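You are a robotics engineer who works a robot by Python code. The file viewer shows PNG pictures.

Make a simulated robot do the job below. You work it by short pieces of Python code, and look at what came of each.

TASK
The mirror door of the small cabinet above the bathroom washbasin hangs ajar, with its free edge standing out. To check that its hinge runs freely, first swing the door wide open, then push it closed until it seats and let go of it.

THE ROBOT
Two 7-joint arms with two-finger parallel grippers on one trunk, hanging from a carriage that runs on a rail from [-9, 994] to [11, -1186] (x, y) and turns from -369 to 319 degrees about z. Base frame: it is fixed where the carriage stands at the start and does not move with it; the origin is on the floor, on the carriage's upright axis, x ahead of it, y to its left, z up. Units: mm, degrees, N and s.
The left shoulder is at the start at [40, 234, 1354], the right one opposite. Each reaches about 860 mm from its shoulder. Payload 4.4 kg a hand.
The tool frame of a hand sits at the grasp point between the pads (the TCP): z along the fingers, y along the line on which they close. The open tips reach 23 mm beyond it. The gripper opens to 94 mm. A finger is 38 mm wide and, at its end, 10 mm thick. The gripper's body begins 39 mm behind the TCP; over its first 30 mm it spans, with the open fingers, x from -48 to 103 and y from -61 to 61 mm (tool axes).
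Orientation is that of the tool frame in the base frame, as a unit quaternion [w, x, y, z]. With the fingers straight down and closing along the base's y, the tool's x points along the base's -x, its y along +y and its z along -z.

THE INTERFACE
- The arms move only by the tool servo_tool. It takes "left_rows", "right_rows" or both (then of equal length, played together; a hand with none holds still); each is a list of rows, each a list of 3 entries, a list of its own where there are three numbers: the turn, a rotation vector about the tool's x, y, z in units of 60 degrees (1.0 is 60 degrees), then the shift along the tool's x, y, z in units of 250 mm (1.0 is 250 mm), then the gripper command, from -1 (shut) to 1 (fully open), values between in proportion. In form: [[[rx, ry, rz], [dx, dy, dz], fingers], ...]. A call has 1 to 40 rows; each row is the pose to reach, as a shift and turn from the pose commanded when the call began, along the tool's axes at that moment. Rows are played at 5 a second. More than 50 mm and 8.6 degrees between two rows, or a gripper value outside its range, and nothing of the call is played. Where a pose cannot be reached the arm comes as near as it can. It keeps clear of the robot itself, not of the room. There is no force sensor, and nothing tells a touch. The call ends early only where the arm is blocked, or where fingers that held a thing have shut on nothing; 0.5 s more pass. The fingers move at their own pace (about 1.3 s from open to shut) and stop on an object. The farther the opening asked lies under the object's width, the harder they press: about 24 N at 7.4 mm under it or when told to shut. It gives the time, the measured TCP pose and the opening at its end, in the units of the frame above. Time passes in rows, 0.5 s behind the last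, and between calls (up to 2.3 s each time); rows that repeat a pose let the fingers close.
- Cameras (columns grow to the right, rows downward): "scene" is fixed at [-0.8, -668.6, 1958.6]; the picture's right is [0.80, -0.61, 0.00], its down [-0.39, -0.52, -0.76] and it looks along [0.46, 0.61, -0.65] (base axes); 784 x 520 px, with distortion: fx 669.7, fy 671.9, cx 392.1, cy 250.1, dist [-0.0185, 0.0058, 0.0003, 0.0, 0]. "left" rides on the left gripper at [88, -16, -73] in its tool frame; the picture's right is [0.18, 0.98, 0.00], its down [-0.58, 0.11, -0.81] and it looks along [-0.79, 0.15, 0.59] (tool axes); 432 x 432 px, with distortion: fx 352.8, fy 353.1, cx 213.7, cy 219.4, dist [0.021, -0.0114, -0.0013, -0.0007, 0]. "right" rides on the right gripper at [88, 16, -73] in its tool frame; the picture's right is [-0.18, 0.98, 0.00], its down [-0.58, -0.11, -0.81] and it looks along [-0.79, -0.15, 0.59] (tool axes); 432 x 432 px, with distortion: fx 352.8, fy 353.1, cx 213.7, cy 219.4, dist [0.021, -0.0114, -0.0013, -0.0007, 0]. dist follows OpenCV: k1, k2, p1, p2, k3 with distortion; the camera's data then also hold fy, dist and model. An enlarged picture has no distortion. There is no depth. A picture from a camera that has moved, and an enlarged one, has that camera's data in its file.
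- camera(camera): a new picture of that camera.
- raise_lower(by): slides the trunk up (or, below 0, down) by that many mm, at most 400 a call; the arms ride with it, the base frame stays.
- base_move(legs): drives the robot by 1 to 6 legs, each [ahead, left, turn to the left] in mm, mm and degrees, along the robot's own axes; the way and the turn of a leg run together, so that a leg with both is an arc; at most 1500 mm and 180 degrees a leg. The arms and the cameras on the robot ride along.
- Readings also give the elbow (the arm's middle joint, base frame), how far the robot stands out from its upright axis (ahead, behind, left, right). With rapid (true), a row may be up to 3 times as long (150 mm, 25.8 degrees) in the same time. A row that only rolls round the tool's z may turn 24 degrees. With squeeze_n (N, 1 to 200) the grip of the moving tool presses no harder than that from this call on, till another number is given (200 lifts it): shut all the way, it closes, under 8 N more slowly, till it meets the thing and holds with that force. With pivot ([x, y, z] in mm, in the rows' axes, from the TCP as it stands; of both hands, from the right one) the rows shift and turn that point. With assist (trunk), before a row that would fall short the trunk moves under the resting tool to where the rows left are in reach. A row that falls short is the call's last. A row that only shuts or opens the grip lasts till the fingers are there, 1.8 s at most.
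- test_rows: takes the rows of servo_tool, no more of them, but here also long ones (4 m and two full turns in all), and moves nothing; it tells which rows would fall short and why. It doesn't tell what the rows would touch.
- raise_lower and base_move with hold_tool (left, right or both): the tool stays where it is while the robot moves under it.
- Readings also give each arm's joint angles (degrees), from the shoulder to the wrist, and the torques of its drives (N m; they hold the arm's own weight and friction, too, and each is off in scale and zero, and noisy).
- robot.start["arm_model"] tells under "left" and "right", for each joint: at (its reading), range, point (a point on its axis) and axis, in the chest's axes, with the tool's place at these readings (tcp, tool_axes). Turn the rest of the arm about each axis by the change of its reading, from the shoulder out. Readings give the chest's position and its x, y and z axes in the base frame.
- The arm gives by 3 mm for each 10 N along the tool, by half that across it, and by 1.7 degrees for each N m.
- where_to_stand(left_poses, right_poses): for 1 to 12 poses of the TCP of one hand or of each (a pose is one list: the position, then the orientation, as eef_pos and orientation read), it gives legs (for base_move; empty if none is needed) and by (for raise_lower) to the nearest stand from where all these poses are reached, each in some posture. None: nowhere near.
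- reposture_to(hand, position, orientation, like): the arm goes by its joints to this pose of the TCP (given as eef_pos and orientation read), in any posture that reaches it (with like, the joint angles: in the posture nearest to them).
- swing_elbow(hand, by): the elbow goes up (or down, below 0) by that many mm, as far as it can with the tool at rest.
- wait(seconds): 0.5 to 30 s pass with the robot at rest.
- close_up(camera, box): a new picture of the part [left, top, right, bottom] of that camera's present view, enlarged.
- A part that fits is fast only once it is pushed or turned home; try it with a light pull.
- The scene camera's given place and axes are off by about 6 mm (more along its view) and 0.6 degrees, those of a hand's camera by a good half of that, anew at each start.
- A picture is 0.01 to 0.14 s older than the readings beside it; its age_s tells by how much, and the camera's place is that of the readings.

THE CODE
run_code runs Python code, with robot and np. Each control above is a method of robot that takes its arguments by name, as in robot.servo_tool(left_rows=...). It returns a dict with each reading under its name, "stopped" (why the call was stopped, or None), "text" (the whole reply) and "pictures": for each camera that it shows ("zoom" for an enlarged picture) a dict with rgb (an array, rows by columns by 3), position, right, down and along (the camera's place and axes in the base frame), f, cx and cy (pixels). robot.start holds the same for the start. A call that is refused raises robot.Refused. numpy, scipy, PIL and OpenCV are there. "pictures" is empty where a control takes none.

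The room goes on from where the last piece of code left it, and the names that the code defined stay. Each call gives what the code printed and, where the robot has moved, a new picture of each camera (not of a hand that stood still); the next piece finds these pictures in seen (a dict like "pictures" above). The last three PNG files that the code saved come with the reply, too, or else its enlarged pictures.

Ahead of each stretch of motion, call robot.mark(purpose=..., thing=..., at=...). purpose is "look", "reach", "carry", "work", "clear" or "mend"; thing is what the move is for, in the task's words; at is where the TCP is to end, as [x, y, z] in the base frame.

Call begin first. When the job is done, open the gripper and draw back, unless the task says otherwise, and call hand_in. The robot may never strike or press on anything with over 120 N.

Request:
begin()

```text
The code runs in /workdir/runs/start0.
time: 0.0
left_eef_pos: [566.5, -83.0, 1509.2]
left_orientation: [0.0, 0.0, 1.0, 0.0]
left_grip_width: 93.8
left_joint angles: [118.2, -13.4, -79.3, 30.3, 101.8, -115.2, 49.2]
left_joint torques: [20.55, 4.34, 3.54, -1.2, 0.06, -0.06, 0.0]
left_elbow: [352.4, 116.6, 1528.9]
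right_eef_pos: [321.8, -405.1, 1464.6]
right_orientation: [0.0, 0.001, 1.0, 0.001]
right_grip_width: 94.3
right_joint angles: [0.0, 112.5, 33.4, 115.5, -53.8, 107.1, -141.9]
right_joint torques: [3.35, 9.34, 5.3, -4.02, 0.09, -0.07, 0.06]
right_elbow: [65.7, -574.0, 1511.5]
trunk travel left (down, up): [-491.0, 279.0]
robot x, y, heading: [0.2, 3.1, 0.0]
stands out: [621.0, 94.0, 303.0, 655.0]
chest position: [0.5, 0.2, 1353.3]
chest axes: [[1.0, 0.0, 0.0], [0.0, 1.0, 0.0], [0.0, 0.0, 1.0]]
at 0 s; pictures: scene, right, left
```

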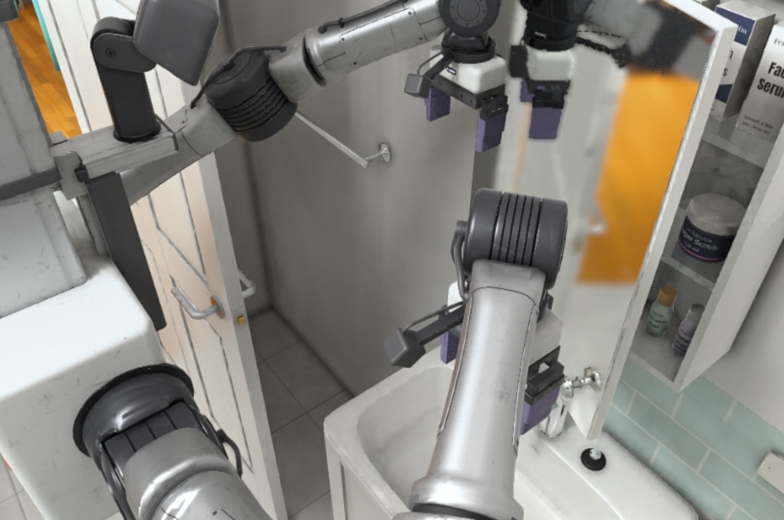

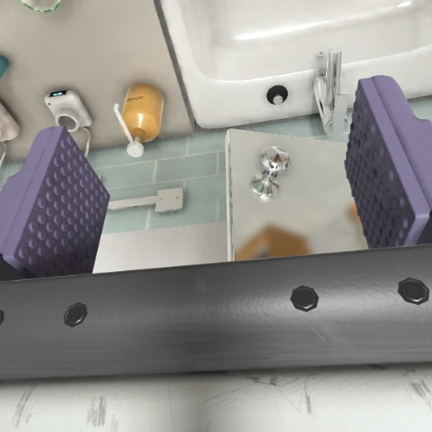

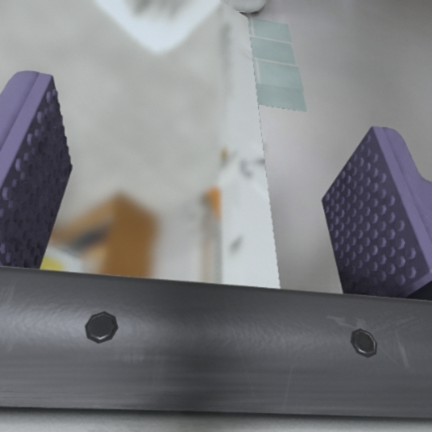

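```python
import numpy as np, cv2
from PIL import Image
print(robot.start.keys())
print(robot.start['arm_model'])
for k,v in robot.start['pictures'].items():
    print(k,{a:b for a,b in v.items() if a!='rgb'})
P0=robot.start['pictures']
Image.fromarray(P0['scene']['rgb']).resize((1568,1040),Image.LANCZOS).save('s0.png')
Image.fromarray(P0['right']['rgb']).resize((1296,1296),Image.LANCZOS).save('r0.png')
Image.fromarray(P0['left']['rgb']).resize((1296,1296),Image.LANCZOS).save('l0.png')
```

```text
dict_keys(['stopped', 'text', 'time', 'left_eef_pos', 'left_orientation', 'left_grip_width', 'left_joint angles', 'left_joint torques', 'left_elbow', 'right_eef_pos', 'right_orientation', 'right_grip_width', 'right_joint angles', 'right_joint torques', 'right_elbow', 'trunk travel left (down, up)', 'robot x, y, heading', 'stands out', 'chest position', 'chest axes', 'pictures', 'arm_model'])
{'left': {'at': [118.25, -13.44, -79.28, 30.34, 101.77, -115.17, 49.16], 'range': [[-66.0, 170.0], [-23.0, 147.0], [-147.0, 147.0], [2.0, 144.0], [-164.0, 164.0], [-115.0, 115.0], [-172.0, 172.0]], 'point': [[40.0, 161.4, 0.0], [40.0, 234.3, 0.0], [136.3, 208.2, 51.7], [351.8, 117.4, 174.1], [435.0, 68.3, 224.2], [566.3, -82.9, 318.4], [566.3, -82.9, 263.4]], 'axis': [[0.0, -1.0, 0.0], [-0.4733, 0.0, 0.8809], [-0.8568, 0.2325, -0.4603], [0.4269, -0.181, -0.886], [-0.5933, 0.6834, -0.4254], [-0.7552, -0.6555, 0.0002], [0.0, 0.0003, 1.0]], 'slides': [False, False, False, False, False, False, False], 'tcp': [566.3, -83.0, 156.4], 'tool_axes': [[-1.0, -0.0021, 0.0], [-0.0021, 1.0, -0.0003], [0.0, -0.0003, -1.0]]}, 'right': {'at': [0.03, 112.54, 33.39, 115.55, -53.77, 107.1, -141.93], 'range': [[-66.0, 170.0], [-23.0, 147.0], [-147.0, 147.0], [2.0, 144.0], [-164.0, 164.0], [-115.0, 115.0], [-172.0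, 172.0]], 'point': [[40.0, -161.4, 0.0], [40.0, -234.4, 0.0], [40.0, -338.1, 43.1], [66.0, -573.6, 159.5], [155.7, -535.5, 207.7], [322.4, -405.2, 272.7], [322.4, -405.3, 217.7]], 'axis': [[0.0, -1.0, 0.0], [-1.0, 0.0, -0.0005], [-0.0002, -0.9236, 0.3833], [-0.5507, 0.32, 0.7709], [0.7531, 0.5887, 0.2937], [-0.6158, 0.7879, -0.0003], [-0.0001, -0.0005, -1.0]], 'slides': [False, False, False, False, False, False, False], 'tcp': [322.4, -405.3, 110.7], 'tool_axes': [[-1.0, 0.001, 0.0001], [0.001, 1.0, -0.0005], [-0.0001, -0.0005, -1.0]]}}
scene {'position': array([-8.0000e-01, -6.6860e+02,  1.9586e+03]), 'right': array([ 0.7959, -0.6055,  0.    ]), 'down': array([-0.3919, -0.5151, -0.7623]), 'along': array([ 0.4615,  0.6067, -0.6472]), 'f': 669.7, 'cx': 392.1, 'cy': 250.1, 'fy': 671.9, 'dist': array([-0.0185,  0.0058,  0.0003,  0.    ,  0.    ]), 'model': 'radial', 'age_s': 0.075}
right {'position': array([ 234.9, -388.2, 1536.6]), 'right': array([ 0.1848,  0.9828, -0.0023]), 'down': array([ 0.5821, -0.1076,  0.8059]), 'along': array([ 0.7918, -0.1503, -0.592 ]), 'f': 352.8, 'cx': 213.7, 'cy': 219.4, 'fy': 353.1, 'dist': array([ 0.021 , -0.0114, -0.0013, -0.0007,  0.    ]), 'model': 'radial', 'age_s': 0.069}
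left {'position': array([ 477.6, -100.3, 1582.3]), 'right': array([-0.1862,  0.9825, -0.0013]), 'down': array([0.5806, 0.111 , 0.8065]), 'along': array([ 0.7926,  0.1495, -0.5911]), 'f': 352.8, 'cx': 213.7, 'cy': 219.4, 'fy': 353.1, 'dist': array([ 0.021 , -0.0114, -0.0013, -0.0007,  0.    ]), 'model': 'radial', 'age_s': 0.077}
at 0 s; pictures: s0.png, r0.png, l0.png
```

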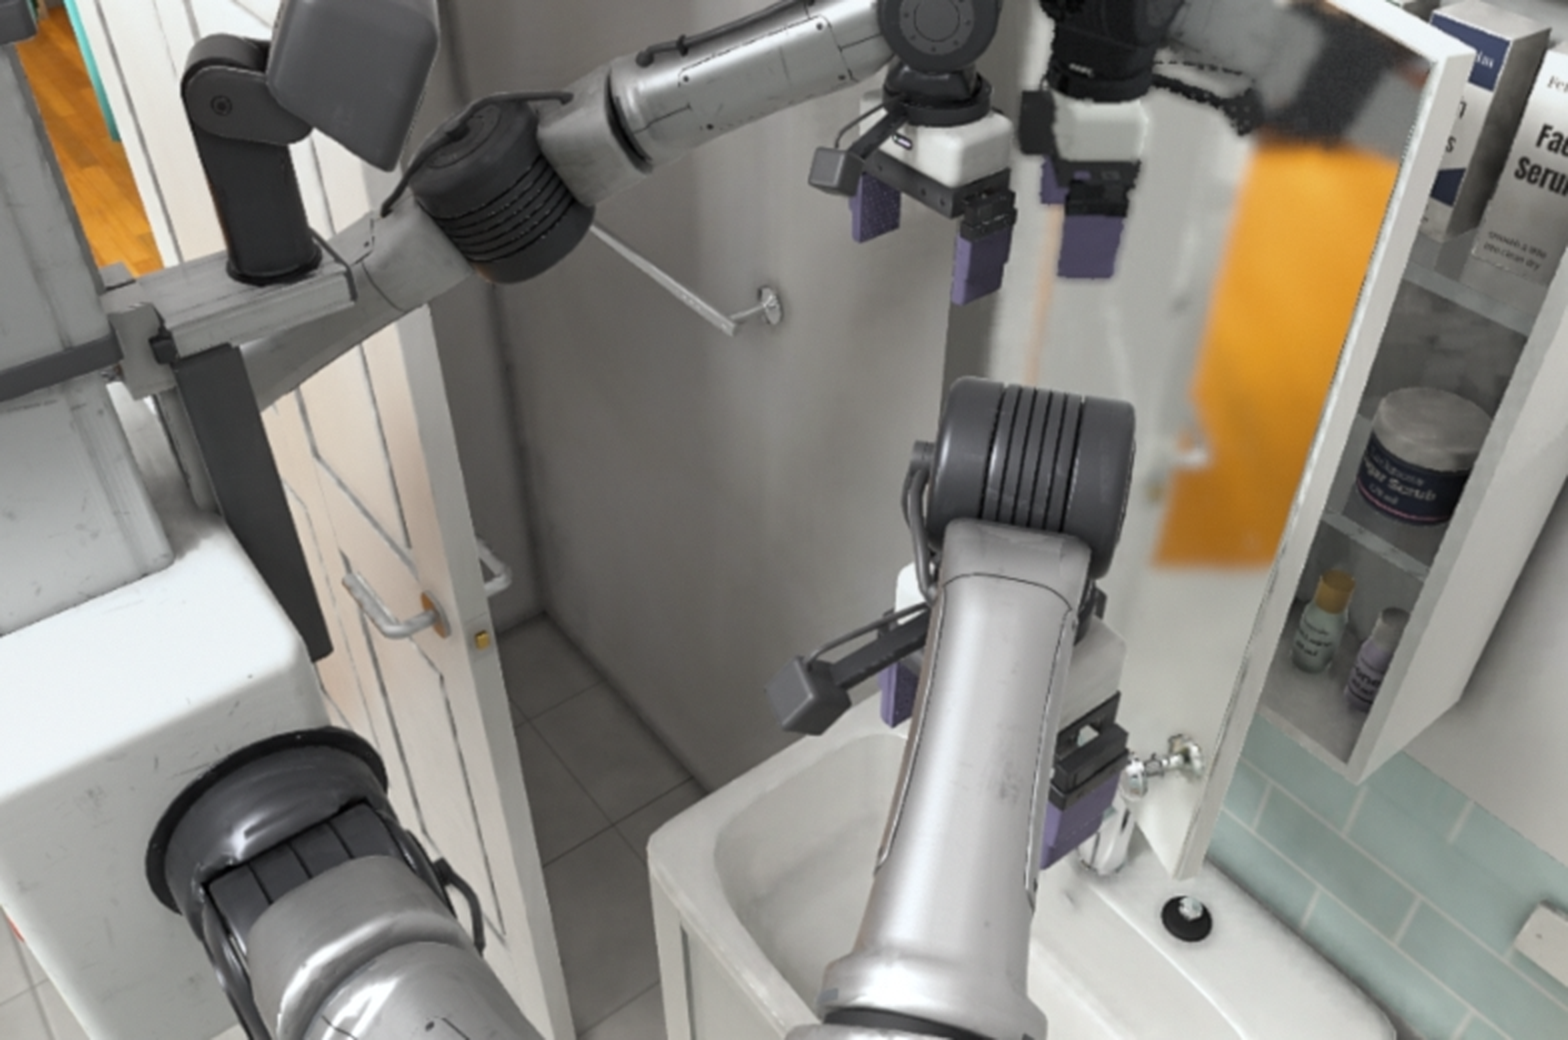

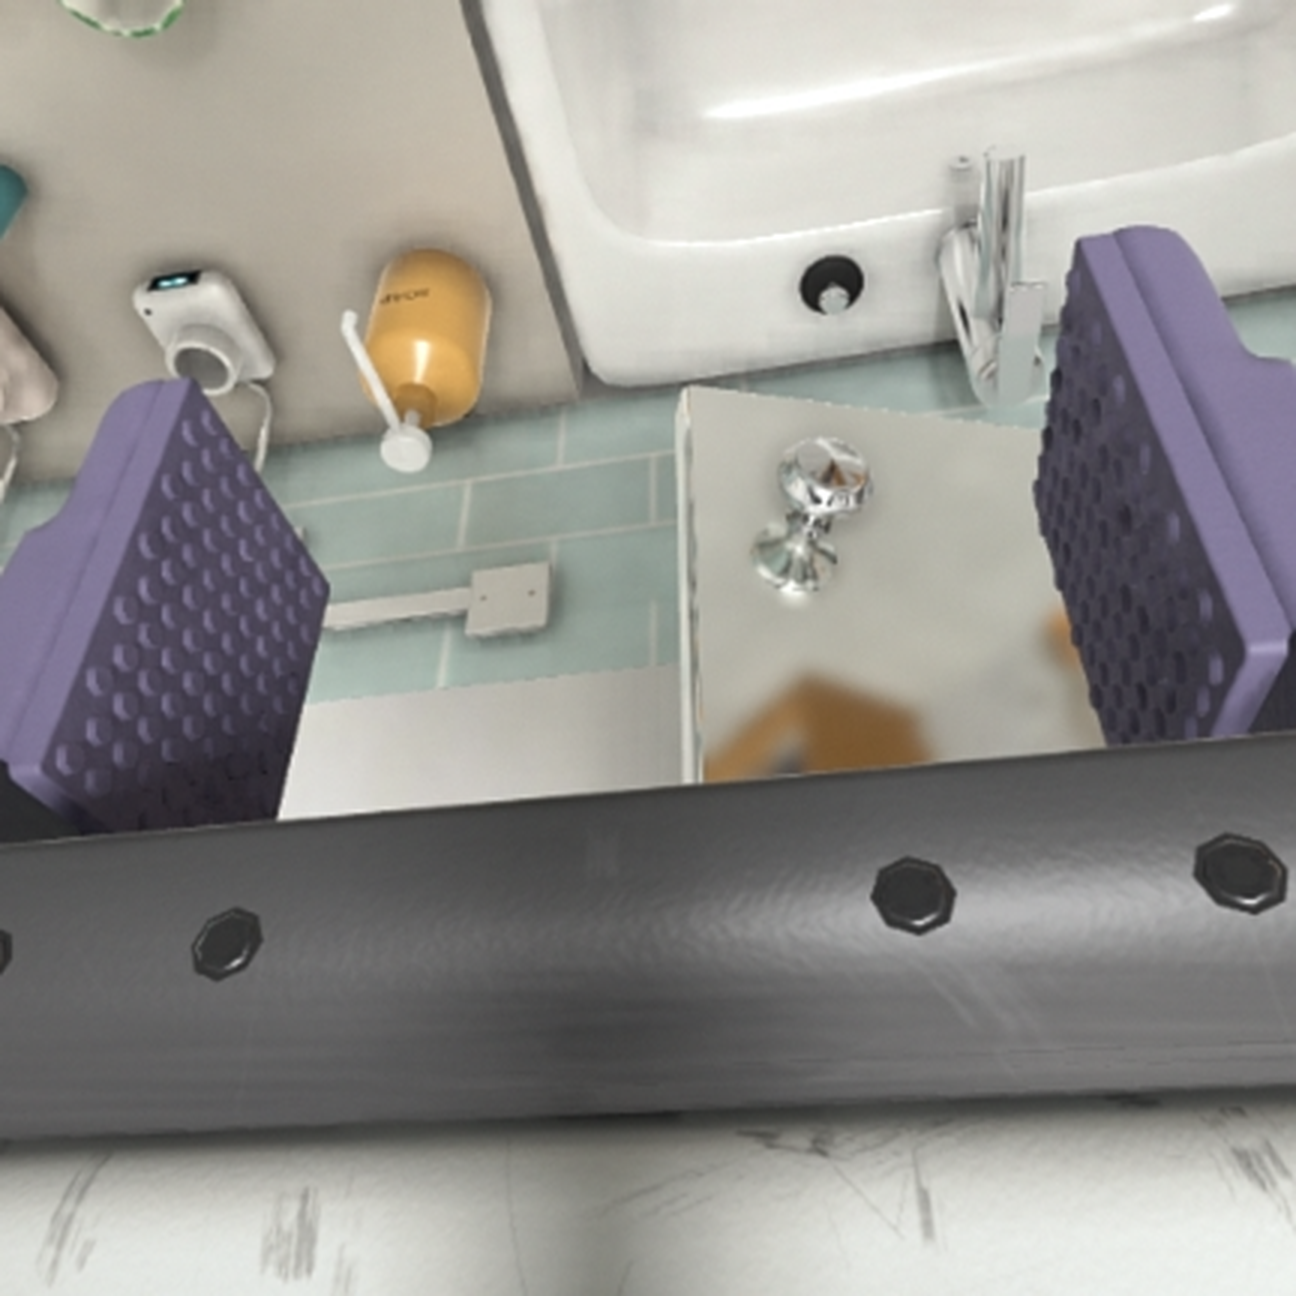

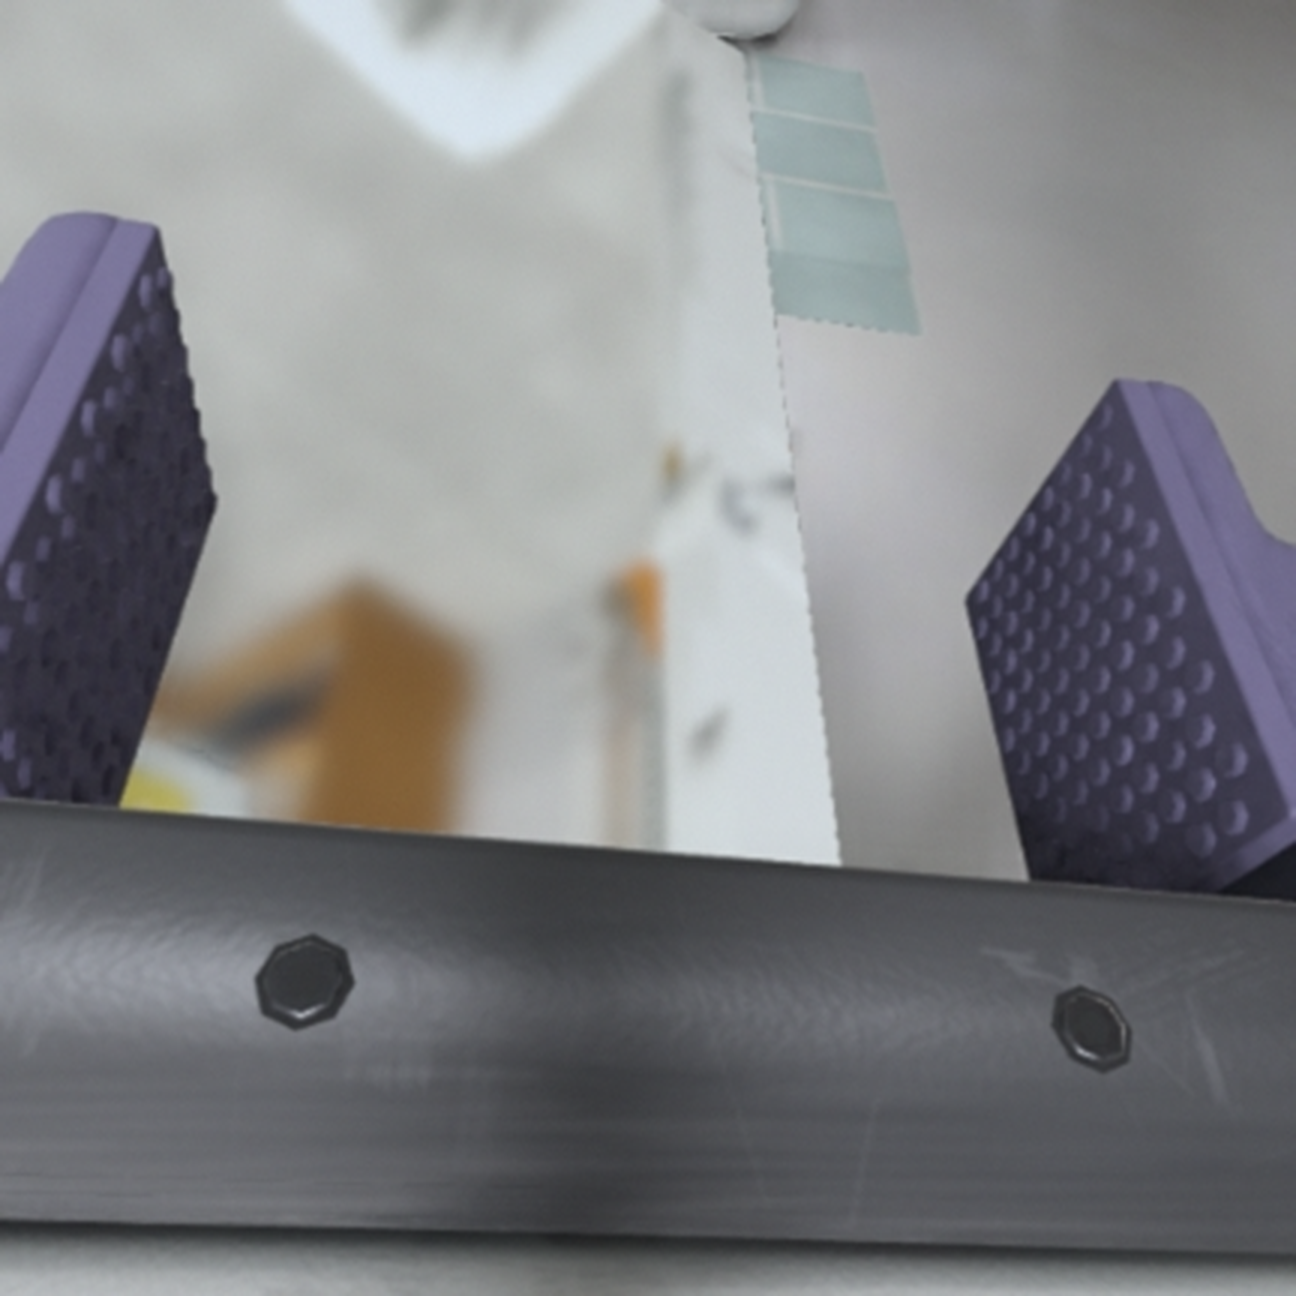

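```python
Z={}
def zoom(name,cam,box):
    r=robot.close_up(camera=cam,box=box)
    p=r['pictures']['zoom']; Z[name]=p
    print(name,p['rgb'].shape,{a:b for a,b in p.items() if a!='rgb'})
    Image.fromarray(p['rgb']).save(name+'.png')
    return p
zoom('sk','scene',[540,340,660,460]); zoom('rk','right',[210,110,310,210]); zoom('st','scene',[640,0,784,144])
```

```text
sk (521, 784, 3) {'position': array([-8.0000e-01, -6.6860e+02,  1.9586e+03]), 'right': array([ 0.7959, -0.6055,  0.    ]), 'down': array([-0.3919, -0.5151, -0.7623]), 'along': array([ 0.4615,  0.6067, -0.6472]), 'f': 2896.9, 'cx': -510.3, 'cy': -388.2, 'age_s': 0.075}
rk (432, 432, 3) {'position': array([ 234.9, -388.2, 1536.6]), 'right': array([ 0.1848,  0.9828, -0.0023]), 'down': array([ 0.5821, -0.1076,  0.8059]), 'along': array([ 0.7918, -0.1503, -0.592 ]), 'f': 1525.3, 'cx': 15.9, 'cy': 471.7, 'age_s': 0.069}
st (521, 784, 3) {'position': array([-8.0000e-01, -6.6860e+02,  1.9586e+03]), 'right': array([ 0.7959, -0.6055,  0.    ]), 'down': array([-0.3919, -0.5151, -0.7623]), 'along': array([ 0.4615,  0.6067, -0.6472]), 'f': 2399.5, 'cx': -694.7, 'cy': 900.7, 'age_s': 0.075}
at 0 s; pictures: sk.png, rk.png, st.png
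```

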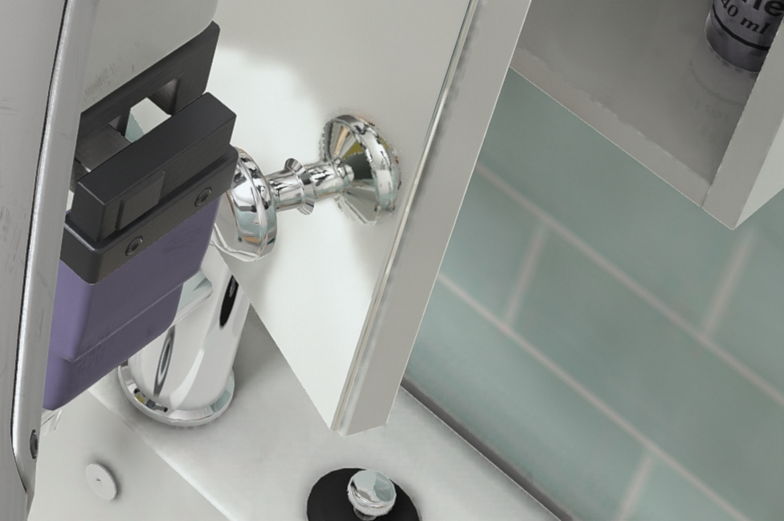

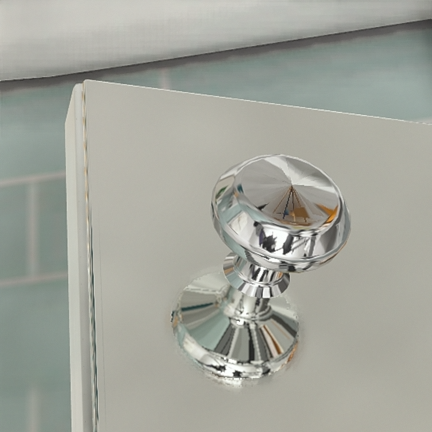

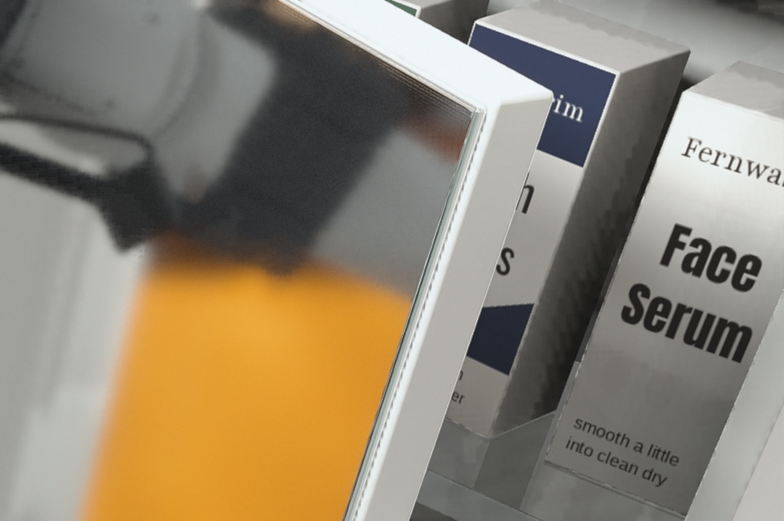

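```python
def ray(p,u,v):
    if 'dist' in p and p.get('dist') is not None:
        K=np.array([[p['f'],0,p['cx']],[0,p.get('fy',p['f']),p['cy']],[0,0,1]])
        x,y=cv2.undistortPoints(np.array([[[u,v]]],float),K,np.array(p['dist'],float))[0,0]
    else:
        x=(u-p['cx'])/p['f']; y=(v-p['cy'])/p['f']
    d=np.array(p['right'])*x+np.array(p['down'])*y+np.array(p['along'])
    return np.array(p['position'],float),d/np.linalg.norm(d)
def tri(*rs):
    A=np.zeros((3,3));b=np.zeros(3)
    for o,d in rs:
        M=np.eye(3)-np.outer(d,d);A+=M;b+=M@o
    X=np.linalg.solve(A,b)
    return X,[round(float(np.linalg.norm(np.cross(X-o,d))),1) for o,d in rs]
def proj(p,X):
    X=np.atleast_2d(X)-p['position']
    c=np.stack([X@p['right'],X@p['down'],X@p['along']],1)
    if p.get('dist') is not None:
        K=np.array([[p['f'],0,p['cx']],[0,p.get('fy',p['f']),p['cy']],[0,0,1]])
        return cv2.projectPoints(c,np.zeros(3),np.zeros(3),K,np.array(p['dist'],float))[0][:,0]
    return c[:,:2]/c[:,2:]*p['f']+[p['cx'],p['cy']]
def hit(r,ax,val):
    o,d=r; return o+d*(val-o[ax])/d[ax]
np.set_printoptions(precision=1,suppress=True)
print('corner',tri(ray(Z['sk'],334,430),ray(Z['rk'],85,80)))
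print('knob base',tri(ray(Z['sk'],298,186),ray(Z['rk'],257,270)))
print('knob head',tri(ray(Z['sk'],245,204),ray(Z['rk'],281,213)))
print('knob mirror head',tri(ray(Z['sk'],362,168),ray(Z['rk'],236,325)))
print('plug knob',tri(ray(Z['sk'],372,490),ray(P0['right'],834/3,298/3)))
zoom('lh','left',[180,0,330,150]); zoom('sh','scene',[440,60,580,200]); zoom('sc','scene',[620,270,784,420])
```

```text
corner (array([ 506.9, -420.4, 1204.8]), [1.4, 1.4])
knob base (array([ 520.1, -380.2, 1270.3]), [1.4, 1.4])
knob head (array([ 505.7, -373.2, 1265.9]), [1.3, 1.3])
knob mirror head (array([ 541.8, -386.7, 1268.7]), [1.5, 1.5])
plug knob (array([ 727. , -337.2,  862.3]), [2.1, 2.1])
lh (432, 432, 3) {'position': array([ 477.6, -100.3, 1582.3]), 'right': array([-0.2,  1. , -0. ]), 'down': array([0.6, 0.1, 0.8]), 'along': array([ 0.8,  0.1, -0.6]), 'f': 1018.5, 'cx': 97.0, 'cy': 629.2, 'age_s': 0.077}
sh (521, 784, 3) {'position': array([  -0.8, -668.6, 1958.6]), 'right': array([ 0.8, -0.6,  0. ]), 'down': array([-0.4, -0.5, -0.8]), 'along': array([ 0.5,  0.6, -0.6]), 'f': 2487.8, 'cx': -47.3, 'cy': 706.1, 'age_s': 0.075}
sc (521, 784, 3) {'position': array([  -0.8, -668.6, 1958.6]), 'right': array([ 0.8, -0.6,  0. ]), 'down': array([-0.4, -0.5, -0.8]), 'along': array([ 0.5,  0.6, -0.6]), 'f': 2315.9, 'cx': -643.1, 'cy': -68.9, 'age_s': 0.075}
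at 0 s; pictures: lh.png, sh.png, sc.png
```

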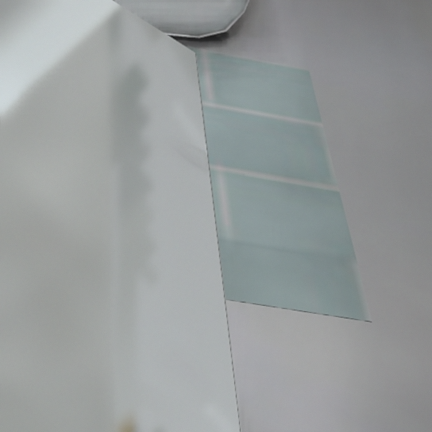

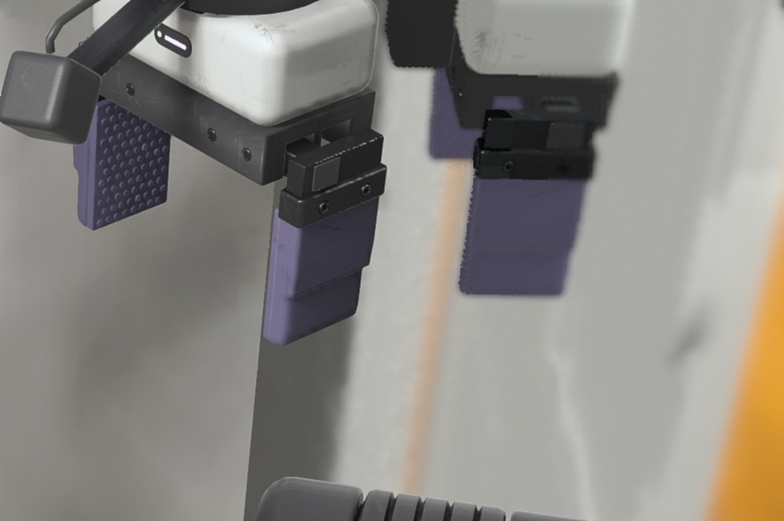

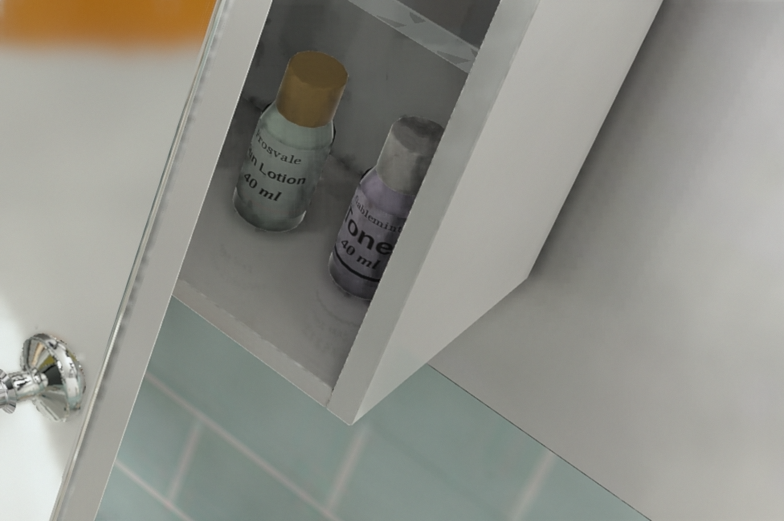

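```python
np.set_printoptions(precision=2,suppress=True)
zb=1205
print('hinge corner L',hit(ray(Z['lh'],196,52),2,zb), hit(ray(Z['lh'],116,0),2,zb))
print('bottom edge R',hit(ray(Z['rk'],85,80),2,zb),hit(ray(Z['rk'],431,123),2,zb),hit(ray(P0['right'],1038/3,430/3),2,zb))
print('bottom edge S',hit(ray(Z['sk'],334,430),2,zb),hit(ray(Z['sk'],215,244),2,zb), 'thick',hit(ray(Z['sk'],345,435),2,zb),hit(ray(Z['sk'],386,424),2,zb))
print('cab',[hit(ray(Z['sc'],*uv),2,zb) for uv in [(352,425),(328,409),(173,297),(529,277)]])
# hinge edge planes
def plane(p,a,b):
    o,d1=ray(p,*a);_,d2=ray(p,*b);n=np.cross(d1,d2);return o,n/np.linalg.norm(n)
for uv in [(262,345),(245,520),(278,182)]:
    o,d=ray(Z['sh'],*uv); print('scene hinge edge',[hit((o,d),0,x) for x in (640,660)])
for p,uv in [(Z['lh'],(196,52)),(Z['lh'],(241,431)),(P0['left'],(841/3,864/3))]:
    o,d=ray(p,*uv); print('left hinge edge',[hit((o,d),0,x) for x in (640,660)])
print('top corner',hit(ray(Z['st'],481,108),0,507),hit(ray(Z['st'],481,108),1,-420))
# room
S=P0['scene']
print('floor corner',hit(ray(S,545/2,612/2),2,0),hit(ray(S,705/2,792/2),2,0),hit(ray(S,497/2,635/2),2,0))
print('towel bar',hit(ray(S,770/2,305/2),0,790))
```

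```text
hinge corner L [ 637.93  -34.76 1205.  ] [ 626.69  -65.92 1205.  ]
bottom edge R [ 504.93 -420.63 1205.  ] [ 537.54 -327.69 1205.  ] [ 553.68 -284.19 1205.  ]
bottom edge S [ 508.39 -419.81 1205.  ] [ 532.05 -351.17 1205.  ] thick [ 509.66 -422.97 1205.  ] [ 522.54 -427.93 1205.  ]
cab [array([ 669.17, -448.34, 1205.  ]), array([ 668.36, -437.69, 1205.  ]), array([ 666.81, -362.36, 1205.  ]), array([ 797.08, -447.47, 1205.  ])]
scene hinge edge [array([ 640.  ,  -39.37, 1401.65]), array([ 660.  ,  -19.73, 1384.27])]
scene hinge edge [array([ 640.  ,  -39.03, 1311.39]), array([ 660.  ,  -19.38, 1291.19])]
scene hinge edge [array([ 640.  ,  -39.75, 1477.5 ]), array([ 660.  ,  -20.13, 1462.48])]
left hinge edge [array([ 640.  ,  -33.91, 1200.14]), array([ 660.  ,  -25.74, 1153.07])]
left hinge edge [array([ 640.  ,  -33.97, 1396.3 ]), array([ 660.  ,  -25.81, 1373.39])]
left hinge edge [array([ 640.  ,  -33.76, 1501.18]), array([ 660.  ,  -25.57, 1491.19])]
top corner [ 507.   -420.02 1753.93] [ 507.05 -420.   1753.91]
floor corner [ 789.21 1183.55    0.  ] [792.52 609.91   0.  ] [ 679.37 1185.05    0.  ]
towel bar [ 790.    398.15 1126.87]
at 0 s; pictures: none, as the robot has not moved
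```

```python
for nm,uv,ys in [('neck base',(275,268),[0]),('tilt axis',(222,103),[-25,0]),('head low corner',(392,168),[-80,-50,0]),('head right',(440,30),[-80,-50,0,50,80]),('trunk top front right corner',(300,655),[-160,-130,-100]),('plate',(330,655),[-20,0]),('bracket end',(355,290),[-25,0])]:
    print(nm,[hit(ray(S,uv[0]/2,uv[1]/2),1,y) for y in ys])
print('room door', [hit(ray(S,481/2,640/2),2,z) for z in (950,1000,1050)])
print('basin', [hit(ray(S,650/2,845/2),2,z) for z in (820,850)])
print('tap', tri(ray(Z['sk'],176,385),ray(P0['right'],965/3,255/3)))
zoom('head','scene',[40,0,260,180])
zoom('sk2','scene',[555,360,610,405]); zoom('rk2','right',[235,135,305,205])
```

```text
neck base [array([ 162.15,    0.  , 1587.12])]
tilt axis [array([ 152.81,  -25.  , 1691.82]), array([ 158.78,    0.  , 1681.46])]
head low corner [array([ 208.89,  -80.  , 1662.95]), array([ 219.57,  -50.  , 1647.88]), array([ 237.39,    0.  , 1622.76])]
head right [array([ 244.86,  -80.  , 1721.92]), array([ 257.38,  -50.  , 1709.86]), array([ 278.24,    0.  , 1689.75]), array([ 299.11,   50.  , 1669.65]), array([ 311.63,   80.  , 1657.59])]
trunk top front right corner [array([  83.99, -160.  , 1470.88]), array([  89.  , -130.  , 1442.11]), array([  94.  , -100.  , 1413.34])]
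plate [array([ 124.76,  -20.  , 1325.38]), array([ 128.63,    0.  , 1305.85])]
bracket end [array([ 194.27,  -25.  , 1573.56]), array([ 201.85,    0.  , 1558.6 ])]
room door [array([332.82, 289.61, 950.  ]), array([ 316.28,  242.11, 1000.  ]), array([ 299.74,  194.61, 1050.  ])]
basin [array([378.71,  54.15, 820.  ]), array([368.71,  35.11, 850.  ])]
tap (array([ 709.77, -244.63,  854.1 ]), [2.1, 2.1])
head (521, 784, 3) {'position': array([  -0.8, -668.6, 1958.6]), 'right': array([ 0.8 , -0.61,  0.  ]), 'down': array([-0.39, -0.52, -0.76]), 'along': array([ 0.46,  0.61, -0.65]), 'f': 1923.6, 'cx': 1091.1, 'cy': 721.3, 'age_s': 0.075}
sk2 (521, 784, 3) {'position': array([  -0.8, -668.6, 1958.6]), 'right': array([ 0.8 , -0.61,  0.  ]), 'down': array([-0.39, -0.52, -0.76]), 'along': array([ 0.46,  0.61, -0.65]), 'f': 7734.2, 'cx': -1811.8, 'cy': -1266.7, 'age_s': 0.075}
rk2 (432, 432, 3) {'position': array([ 234.9, -388.2, 1536.6]), 'right': array([ 0.18,  0.98, -0.  ]), 'down': array([ 0.58, -0.11,  0.81]), 'along': array([ 0.79, -0.15, -0.59]), 'f': 2178.4, 'cx': -131.5, 'cy': 520.2, 'age_s': 0.069}
at 0 s; pictures: head.png, sk2.png, rk2.png
```

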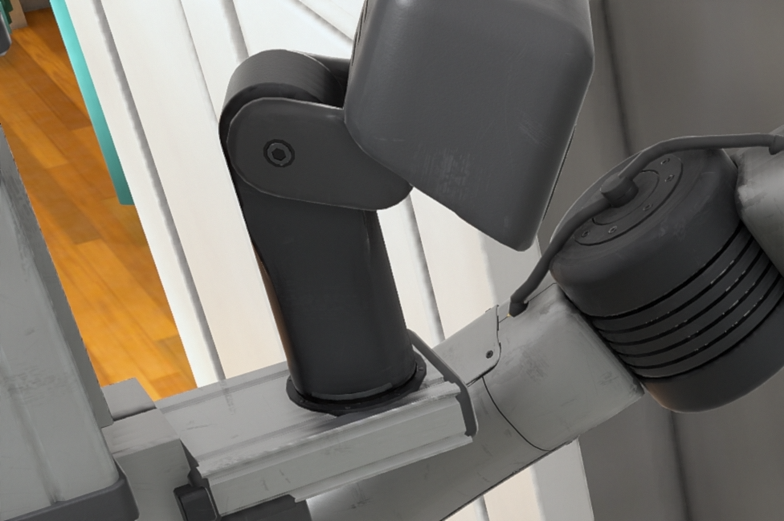

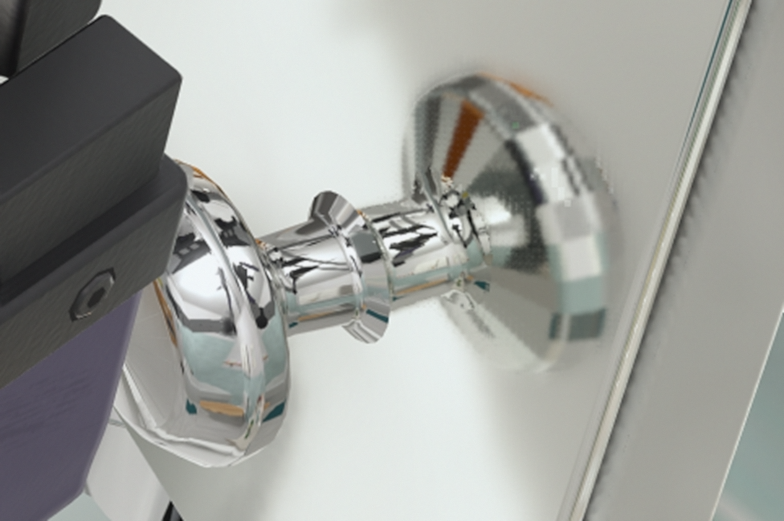

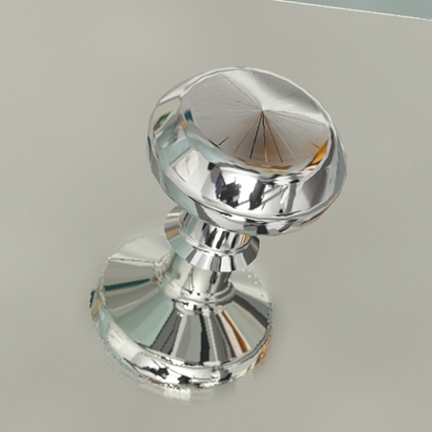

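```python
from scipy.spatial.transform import Rotation as Ro, Slerp
from scipy.optimize import least_squares
A=np.array([507,-420.,0]); a=np.radians(19.4); nM=np.array([-np.cos(a),np.sin(a),0])
def refl(r):
    o,d=r; return o-2*((o-A)@nM)*nM, d-2*(d@nM)*nM
print('latch',tri(ray(S,481/2,640/2),refl(ray(P0['left'],672/3,465/3))),tri(ray(S,481/2,640/2),refl(ray(S,1155/2,490/2))))
print('knob base',tri(ray(Z['sk2'],350,267),ray(Z['rk2'],213,233)))
print('knob head',tri(ray(Z['sk2'],200,312),ray(Z['rk2'],247,153)))
AM=robot.start['arm_model']
def fk(q,side='left',chest=np.array([0.5,0.2,1353.3])):
    m=AM[side]; Rm=np.eye(3); t=np.zeros(3); pts=[]
    for i in range(7):
        p=np.array(m['point'][i]); ax=np.array(m['axis'][i]); ax=ax/np.linalg.norm(ax)
        pts.append(Rm@p+t+chest)
        Ri=Ro.from_rotvec(ax*np.radians(q[i]-m['at'][i])).as_matrix()
        t=t+Rm@(p-Ri@p); Rm=Rm@Ri
    return Rm@np.array(m['tcp'])+t+chest, Rm@np.array(m['tool_axes']).T, np.array(pts)
lo,hi=np.array(AM['left']['range']).T
def ik(p,Rt,q0,chest,w=0.02,wm=0.0):
    def f(q):
        P,Rm,_=fk(q,'left',chest)
        return np.r_[P-p,300*Ro.from_matrix(Rm@Rt.T).as_rotvec(),w*(q-q0),wm*((q-(lo+hi)/2)/((hi-lo)/2))**3]
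    s=least_squares(f,np.clip(q0,lo+.1,hi-.1),bounds=(lo,hi),max_nfev=60)
    return s.x,np.linalg.norm(s.fun[:6])
H=np.array([650,-31,0.]); K0=np.array([503,-374.5,1268.]); TH0=19.4
def Rz(d): return Ro.from_euler('z',d,degrees=True).as_matrix()
def grasp(th,mode,off=0,back=12):
    z=Rz(-th+off)@[1,0,0]
    x={'right':np.cross(z,[0,0,1]),'left':-np.cross(z,[0,0,1]),'down':np.array([0,0,-1.]),'up':np.array([0,0,1.])}[mode]
    return H+Rz(-(th-TH0))@(K0-H)-back*z, np.c_[x,np.cross(z,x),z]
rng=np.random.default_rng(0)
ch=np.array([4,-380,1353.3])
np.set_printoptions(precision=0,suppress=True,linewidth=200)
for th in (0,20,55,92):
    p,Rt=grasp(th,'right',10); print('th',th,p)
    out=[]
    for k in range(14):
        q,e=ik(p,Rt,rng.uniform(lo,hi),ch,w=0.002)
        if e<1: out.append((q,fk(q,'left',ch)[2][3]))
    for q,el in sorted(out,key=lambda o:o[1][2]): print('  ',q,el)
```

```text
latch (array([341.49, 308.34, 923.02]), [5.1, 5.1]) (array([337.7 , 303.63, 935.24]), [0.0, 0.0])
knob base (array([ 520.95, -380.2 , 1269.66]), [1.3, 1.3])
knob head (array([ 504.33, -373.39, 1267.78]), [1.2, 1.2])
th 0 [ 614. -406. 1268.]
   [ 28. -23. -27.  98. 123.  55. -56.] [ 230. -305. 1068.]
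   [ 54.   4. -62.  98. 146.  87. -25.] [ 358. -146. 1147.]
   [ 57.   5. -64.  98. -32. -88. 157.] [ 365. -139. 1158.]
   [  85.   10.  -98.   98.   -5.  -99. -172.] [ 416. -113. 1316.]
   [  86.   10.  -99.   98.   -4.  -99. -171.] [ 417. -114. 1323.]
   [ 104.    3. -121.   98. -164.   96.   31.] [ 412. -154. 1431.]
   [ 104.    3. -121.   98. -164.   96.   31.] [ 412. -154. 1431.]
th 20 [ 488. -371. 1268.]
   [ 14. -13. -32. 130. -28. -60. 102.] [ 156. -243. 1008.]
   [  8. -23. -26. 130. -25. -54.  88.] [ 119. -303. 1020.]
   [  8. -23. -26. 130. -24. -54.  87.] [ 117. -305. 1021.]
   [ 31.   8. -48. 130. 151.  75. -50.] [ 253. -119. 1042.]
   [ 58.  22. -75. 130. -22. -90. 161.] [ 353.  -31. 1172.]
   [ 70.  24. -86. 130. -18. -94. 172.] [ 377.  -21. 1232.]
   [  86.   23. -102.  130.  -11.  -98. -172.] [ 399.  -28. 1319.]
   [ 127.   -5. -143.  130. -164.   95.   64.] [ 355. -195. 1559.]
th 55 [ 322. -216. 1268.]
th 92 [ 277.   18. 1268.]
   [  10.   21.   54.  122.  -46.  113. -117.] [ 123.   10. 1021.]
   [   6.   23.   52.  122.  134. -110.   59.] [  99.   26. 1024.]
   [  -1.   28.   49.  122.  136. -103.   52.] [  61.   54. 1035.]
   [-32.  51.  46. 122. 151. -81.  22.] [ -53.  160. 1158.]
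   [ 135.  122. -130.  122.  158.  -76.   12.] [ -68.  183. 1211.]
   [ 133.  121. -129.  122.  -21.   76. -170.] [ -69.  187. 1220.]
   [  89.  111. -104.  122.   -3.   70.  166.] [ -61.  215. 1348.]
   [ 43. 111. -73. 122.  11.  72. 147.] [ -23.  214. 1439.]
   [  27.  114.  -63.  122. -164.  -73.  -41.] [  -1.  208. 1471.]
   [  27.  114.  -63.  122. -164.  -73.  -41.] [  -1.  208. 1471.]
   [  -6.  126.  -48.  122. -150.  -82.  -62.] [  86.  172. 1549.]
   [130.  24. 128. 122.  47. 115.  78.] [ 311.   28. 1553.]
at 0 s; pictures: none, as the robot has not moved
```

```python
print('room door line',hit(ray(S,315/2,455/2),2,1000),hit(ray(S,410/2,560/2),2,1000))
def jac(q,chest):
    m=AM['left']; Rm=np.eye(3); t=np.zeros(3); ps=[];axs=[]
    for i in range(7):
        p=np.array(m['point'][i]); ax=np.array(m['axis'][i]); ax=ax/np.linalg.norm(ax)
        ps.append(Rm@p+t+chest); axs.append(Rm@ax)
        Ri=cv2.Rodrigues(ax*np.radians(q[i]-m['at'][i]))[0]
        t=t+Rm@(p-Ri@p); Rm=Rm@Ri
    P=Rm@np.array(m['tcp'])+t+chest; ps=np.array(ps);axs=np.array(axs)
    return P,Rm@np.array(m['tool_axes']).T,ps,np.vstack([np.cross(axs,P-ps).T,300*axs.T])*np.pi/180
def track(q,p,Rt,chest,k=0.0,n=12):
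    q=q.copy()
    for it in range(n):
        P,Rm,ps,J=jac(q,chest)
        e=np.r_[p-P,300*Ro.from_matrix(Rt@Rm.T).as_rotvec()]
        Jp=J.T@np.linalg.inv(J@J.T+0.01*np.eye(6))
        g=np.clip(25-(q-lo),0,None)-np.clip(25-(hi-q),0,None)
        dq=Jp@e+(np.eye(7)-Jp@J)@(k*g)*(it<n-4)
        q=np.clip(q+dq*min(1,15/max(1e-9,abs(dq).max())),lo,hi)
    P,Rm,ps,J=jac(q,chest)
    return q,np.linalg.norm(np.r_[p-P,300*Ro.from_matrix(Rt@Rm.T).as_rotvec()]),ps
q0=np.array(robot.start['left_joint angles']); p0,R0,_=fk(q0)
def sim(yb,dz,mode,off,k=0.1,verbose=False):
    q=q0.copy(); c0=np.array([.5,.2,1353.3]); log=[]
    for s in np.linspace(0,1,6)[1:]:
        q,e,ps=track(q,p0,R0,c0+[0,0,dz*s],k); log.append(('raise',q,e,ps[3]))
    for s in np.linspace(0,1,6)[1:]:
        c=c0+[0,yb*s,dz]; q,e,ps=track(q,p0,R0,c,k); log.append(('base',q,e,ps[3]))
    p1,R1=grasp(TH0,mode,off,back=80); sl=Slerp([0,1],Ro.from_matrix([R0,R1]))
    for s in np.linspace(0,1,13)[1:]:
        p=p0+(p1-p0)*s+nM*60*np.sin(np.pi*s)
        q,e,ps=track(q,p,sl(s).as_matrix(),c,k); log.append(('reach',q,e,ps[3]))
    for th in list(np.linspace(TH0,92,10))+list(np.linspace(92,0,12)[1:]):
        q,e,ps=track(q,*grasp(th,mode,off),c,k); log.append((round(th),q,e,ps[3]))
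    if verbose:
        for l in log: print(l[0],l[1],round(l[2],1),l[3])
    arc=log[22:]; re=log[10:22]
    mg=lambda L:round(min(min((l[1]-lo).min(),(hi-l[1]).min()) for l in L))
    return mg(re),round(max(l[2] for l in re)),mg(arc),round(max(l[2] for l in arc))
for mode in ('right','left','down','up'):
  for yb,dz in ((-150,200),(-200,250),(-280,250),(-380,250)):
    print(mode,yb,dz,[sim(yb,dz,mode,off) for off in (-15,0,15)])
```

```text
room door line [ 300.  622. 1000.] [ 311.  391. 1000.]
right -150 200 [(6, 0, 0, 90), (0, 0, 0, 176), (0, 7, 0, 305)]
right -200 250 [(5, 0, 0, 86), (0, 4, 0, 143), (0, 17, 0, 252)]
right -280 250 [(10, 0, 1, 0), (0, 0, 0, 41), (0, 9, 0, 84)]
right -380 250 [(11, 0, 15, 0), (0, 0, 3, 0), (0, 8, 0, 18)]
left -150 200 [(8, 0, 0, 352), (0, 0, 0, 113), (0, 26, 0, 272)]
left -200 250 [(7, 0, 0, 1), (5, 0, 0, 20), (0, 4, 0, 230)]
left -280 250 [(7, 0, 0, 56), (4, 0, 0, 2), (1, 0, 2, 0)]
left -380 250 [(4, 0, 0, 97), (5, 0, 0, 35), (0, 23, 1, 0)]
down -150 200 [(17, 0, 0, 171), (6, 0, 0, 111), (0, 20, 0, 271)]
down -200 250 [(15, 0, 0, 179), (16, 0, 0, 108), (4, 0, 0, 229)]
down -280 250 [(9, 0, 0, 228), (9, 0, 0, 180), (3, 0, 0, 102)]
down -380 250 [(6, 0, 0, 288), (4, 0, 0, 226), (4, 0, 0, 171)]
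up -150 200 [(1, 0, 0, 171), (0, 140, 0, 187), (0, 276, 0, 309)]
up -200 250 [(6, 0, 0, 179), (0, 69, 0, 114), (0, 204, 0, 233)]
up -280 250 [(6, 0, 0, 226), (3, 0, 0, 179), (0, 119, 0, 147)]
up -380 250 [(20, 0, 0, 240), (4, 0, 0, 217), (0, 24, 0, 179)]
at 0 s; pictures: none, as the robot has not moved
```

```python
for yb in (-350,-400,-450):
  for dz in (150,200,250):
    print(yb,dz,[sim(yb,dz,'right',off) for off in (-20,-15,-8,0)])
sim(-400,230,'right',-12,verbose=True)
```

```text
-350 150 [(6, 0, 12, 0), (4, 0, 10, 0), (2, 0, 7, 0), (0, 0, 5, 0)]
-350 200 [(9, 0, 19, 0), (7, 0, 15, 0), (5, 0, 9, 0), (2, 0, 4, 0)]
-350 250 [(13, 0, 15, 0), (11, 0, 10, 0), (4, 0, 6, 0), (0, 0, 1, 0)]
-400 150 [(6, 0, 13, 0), (4, 0, 11, 0), (2, 0, 8, 0), (0, 3, 3, 0)]
-400 200 [(10, 0, 17, 0), (8, 0, 16, 0), (3, 0, 9, 0), (1, 0, 4, 0)]
-400 250 [(14, 0, 14, 0), (12, 0, 17, 0), (4, 0, 11, 0), (0, 1, 4, 0)]
-450 150 [(8, 0, 9, 0), (3, 0, 9, 0), (1, 0, 8, 0), (0, 0, 3, 0)]
-450 200 [(12, 0, 7, 0), (9, 0, 10, 0), (2, 0, 10, 0), (0, 2, 5, 0)]
-450 250 [(16, 0, 6, 0), (14, 0, 8, 0), (5, 0, 13, 0), (0, 2, 7, 0)]
raise [ 114.   -8.  -83.   44.  105. -110.   56.] 0.0 [ 373.  153. 1554.]
raise [ 112.   -4.  -86.   53.  107. -104.   60.] 0.0 [ 385.  175. 1583.]
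raise [109.  -2. -90.  59. 107. -99.  63.] 0.0 [ 393.  188. 1612.]
raise [106.  -1. -93.  63. 106. -94.  65.] 0.0 [ 401.  197. 1638.]
raise [102.  -0. -95.  66. 103. -91.  66.] 0.0 [ 407.  203. 1661.]
base [103.  12. -95.  78. 103. -90.  66.] 0.0 [ 405.  201. 1664.]
base [103.  23. -96.  86. 102. -90.  62.] 0.0 [ 389.  192. 1663.]
base [104.  33. -97.  90. 102. -91.  57.] 0.0 [ 363.  172. 1660.]
base [105.  42. -98.  92. 101. -92.  49.] 0.0 [ 330.  143. 1655.]
base [105.  50. -99.  90. 100. -93.  40.] 0.0 [ 297.  101. 1649.]
reach [103.  55. -98.  99. 100. -85.  48.] 0.0 [ 275.  124. 1634.]
reach [100.  60. -97. 108.  98. -75.  55.] 0.0 [ 252.  143. 1619.]
reach [ 97.  64. -97. 116.  94. -65.  63.] 0.0 [ 231.  158. 1604.]
reach [ 94.  67. -97. 123.  88. -55.  72.] 0.0 [ 214.  168. 1590.]
reach [ 89.  69. -98. 128.  77. -45.  83.] 0.0 [ 203.  173. 1577.]
reach [ 83.  70. -99. 132.  60. -37.  99.] 0.0 [ 199.  174. 1560.]
reach [ 73.  68. -95. 135.  37. -33. 118.] 0.0 [ 200.  171. 1531.]
reach [ 59.  65. -88. 135.  14. -33. 136.] 0.0 [ 201.  161. 1489.]
reach [ 45.  60. -80. 133.  -6. -35. 148.] 0.0 [ 196.  144. 1438.]
reach [ 32.  53. -71. 130. -21. -35. 156.] 0.0 [ 180.  117. 1378.]
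reach [ 19.  44. -61. 125. -35. -32. 160.] 0.0 [ 149.   76. 1316.]
reach [  6.  32. -49. 118. -49. -25. 163.] 0.0 [  98.   11. 1257.]
19 [ 14.  24. -49. 109. -42. -23. 157.] 0.0 [ 144.  -35. 1247.]
27 [  9.  32. -48. 115. -37. -15. 155.] 0.0 [ 113.   11. 1260.]
36 [  4.  39. -45. 120. -34.  -5. 153.] 0.0 [  83.   56. 1282.]
44 [ -2.  47. -40. 122. -30.   7. 152.] 0.0 [  54.   95. 1312.]
52 [ -9.  54. -34. 122. -26.  20. 151.] 0.0 [  31.  127. 1348.]
60 [-14.  61. -28. 120. -22.  34. 149.] 0.0 [  19.  153. 1386.]
68 [-18.  67. -24. 115. -19.  49. 147.] 0.0 [  19.  173. 1422.]
76 [-18.  71. -23. 108. -18.  64. 145.] 0.0 [  26.  185. 1448.]
84 [-15.  73. -24. 100. -20.  79. 146.] 0.0 [  37.  189. 1459.]
92 [ -8.  72. -26.  89. -24.  95. 147.] 0.0 [  50.  186. 1452.]
84 [-15.  73. -24. 100. -19.  78. 146.] 0.0 [  37.  189. 1460.]
75 [-18.  71. -23. 109. -18.  62. 145.] 0.0 [  26.  185. 1448.]
67 [-17.  66. -25. 116. -19.  47. 147.] 0.0 [  19.  172. 1419.]
59 [-13.  60. -29. 120. -22.  32. 149.] 0.0 [  21.  150. 1381.]
50 [ -7.  53. -35. 122. -26.  18. 150.] 0.0 [  36.  123. 1342.]
42 [ -1.  46. -41. 122. -28.   4. 150.] 0.0 [  61.   87. 1306.]
33 [  5.  37. -45. 119. -29.  -7. 148.] 0.0 [  87.   42. 1274.]
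25 [  8.  28. -45. 114. -32. -15. 146.] 0.0 [ 111.  -12. 1248.]
17 [ 11.  18. -42. 106. -36. -21. 145.] 0.0 [ 132.  -72. 1231.]
8 [ 13.   7. -38.  97. -43. -23. 145.] 0.0 [ 152. -137. 1226.]
0 [ 17.  -3. -30.  85. -54. -22. 148.] 0.0 [ 174. -204. 1234.]
at 0 s; pictures: none, as the robot has not moved
```

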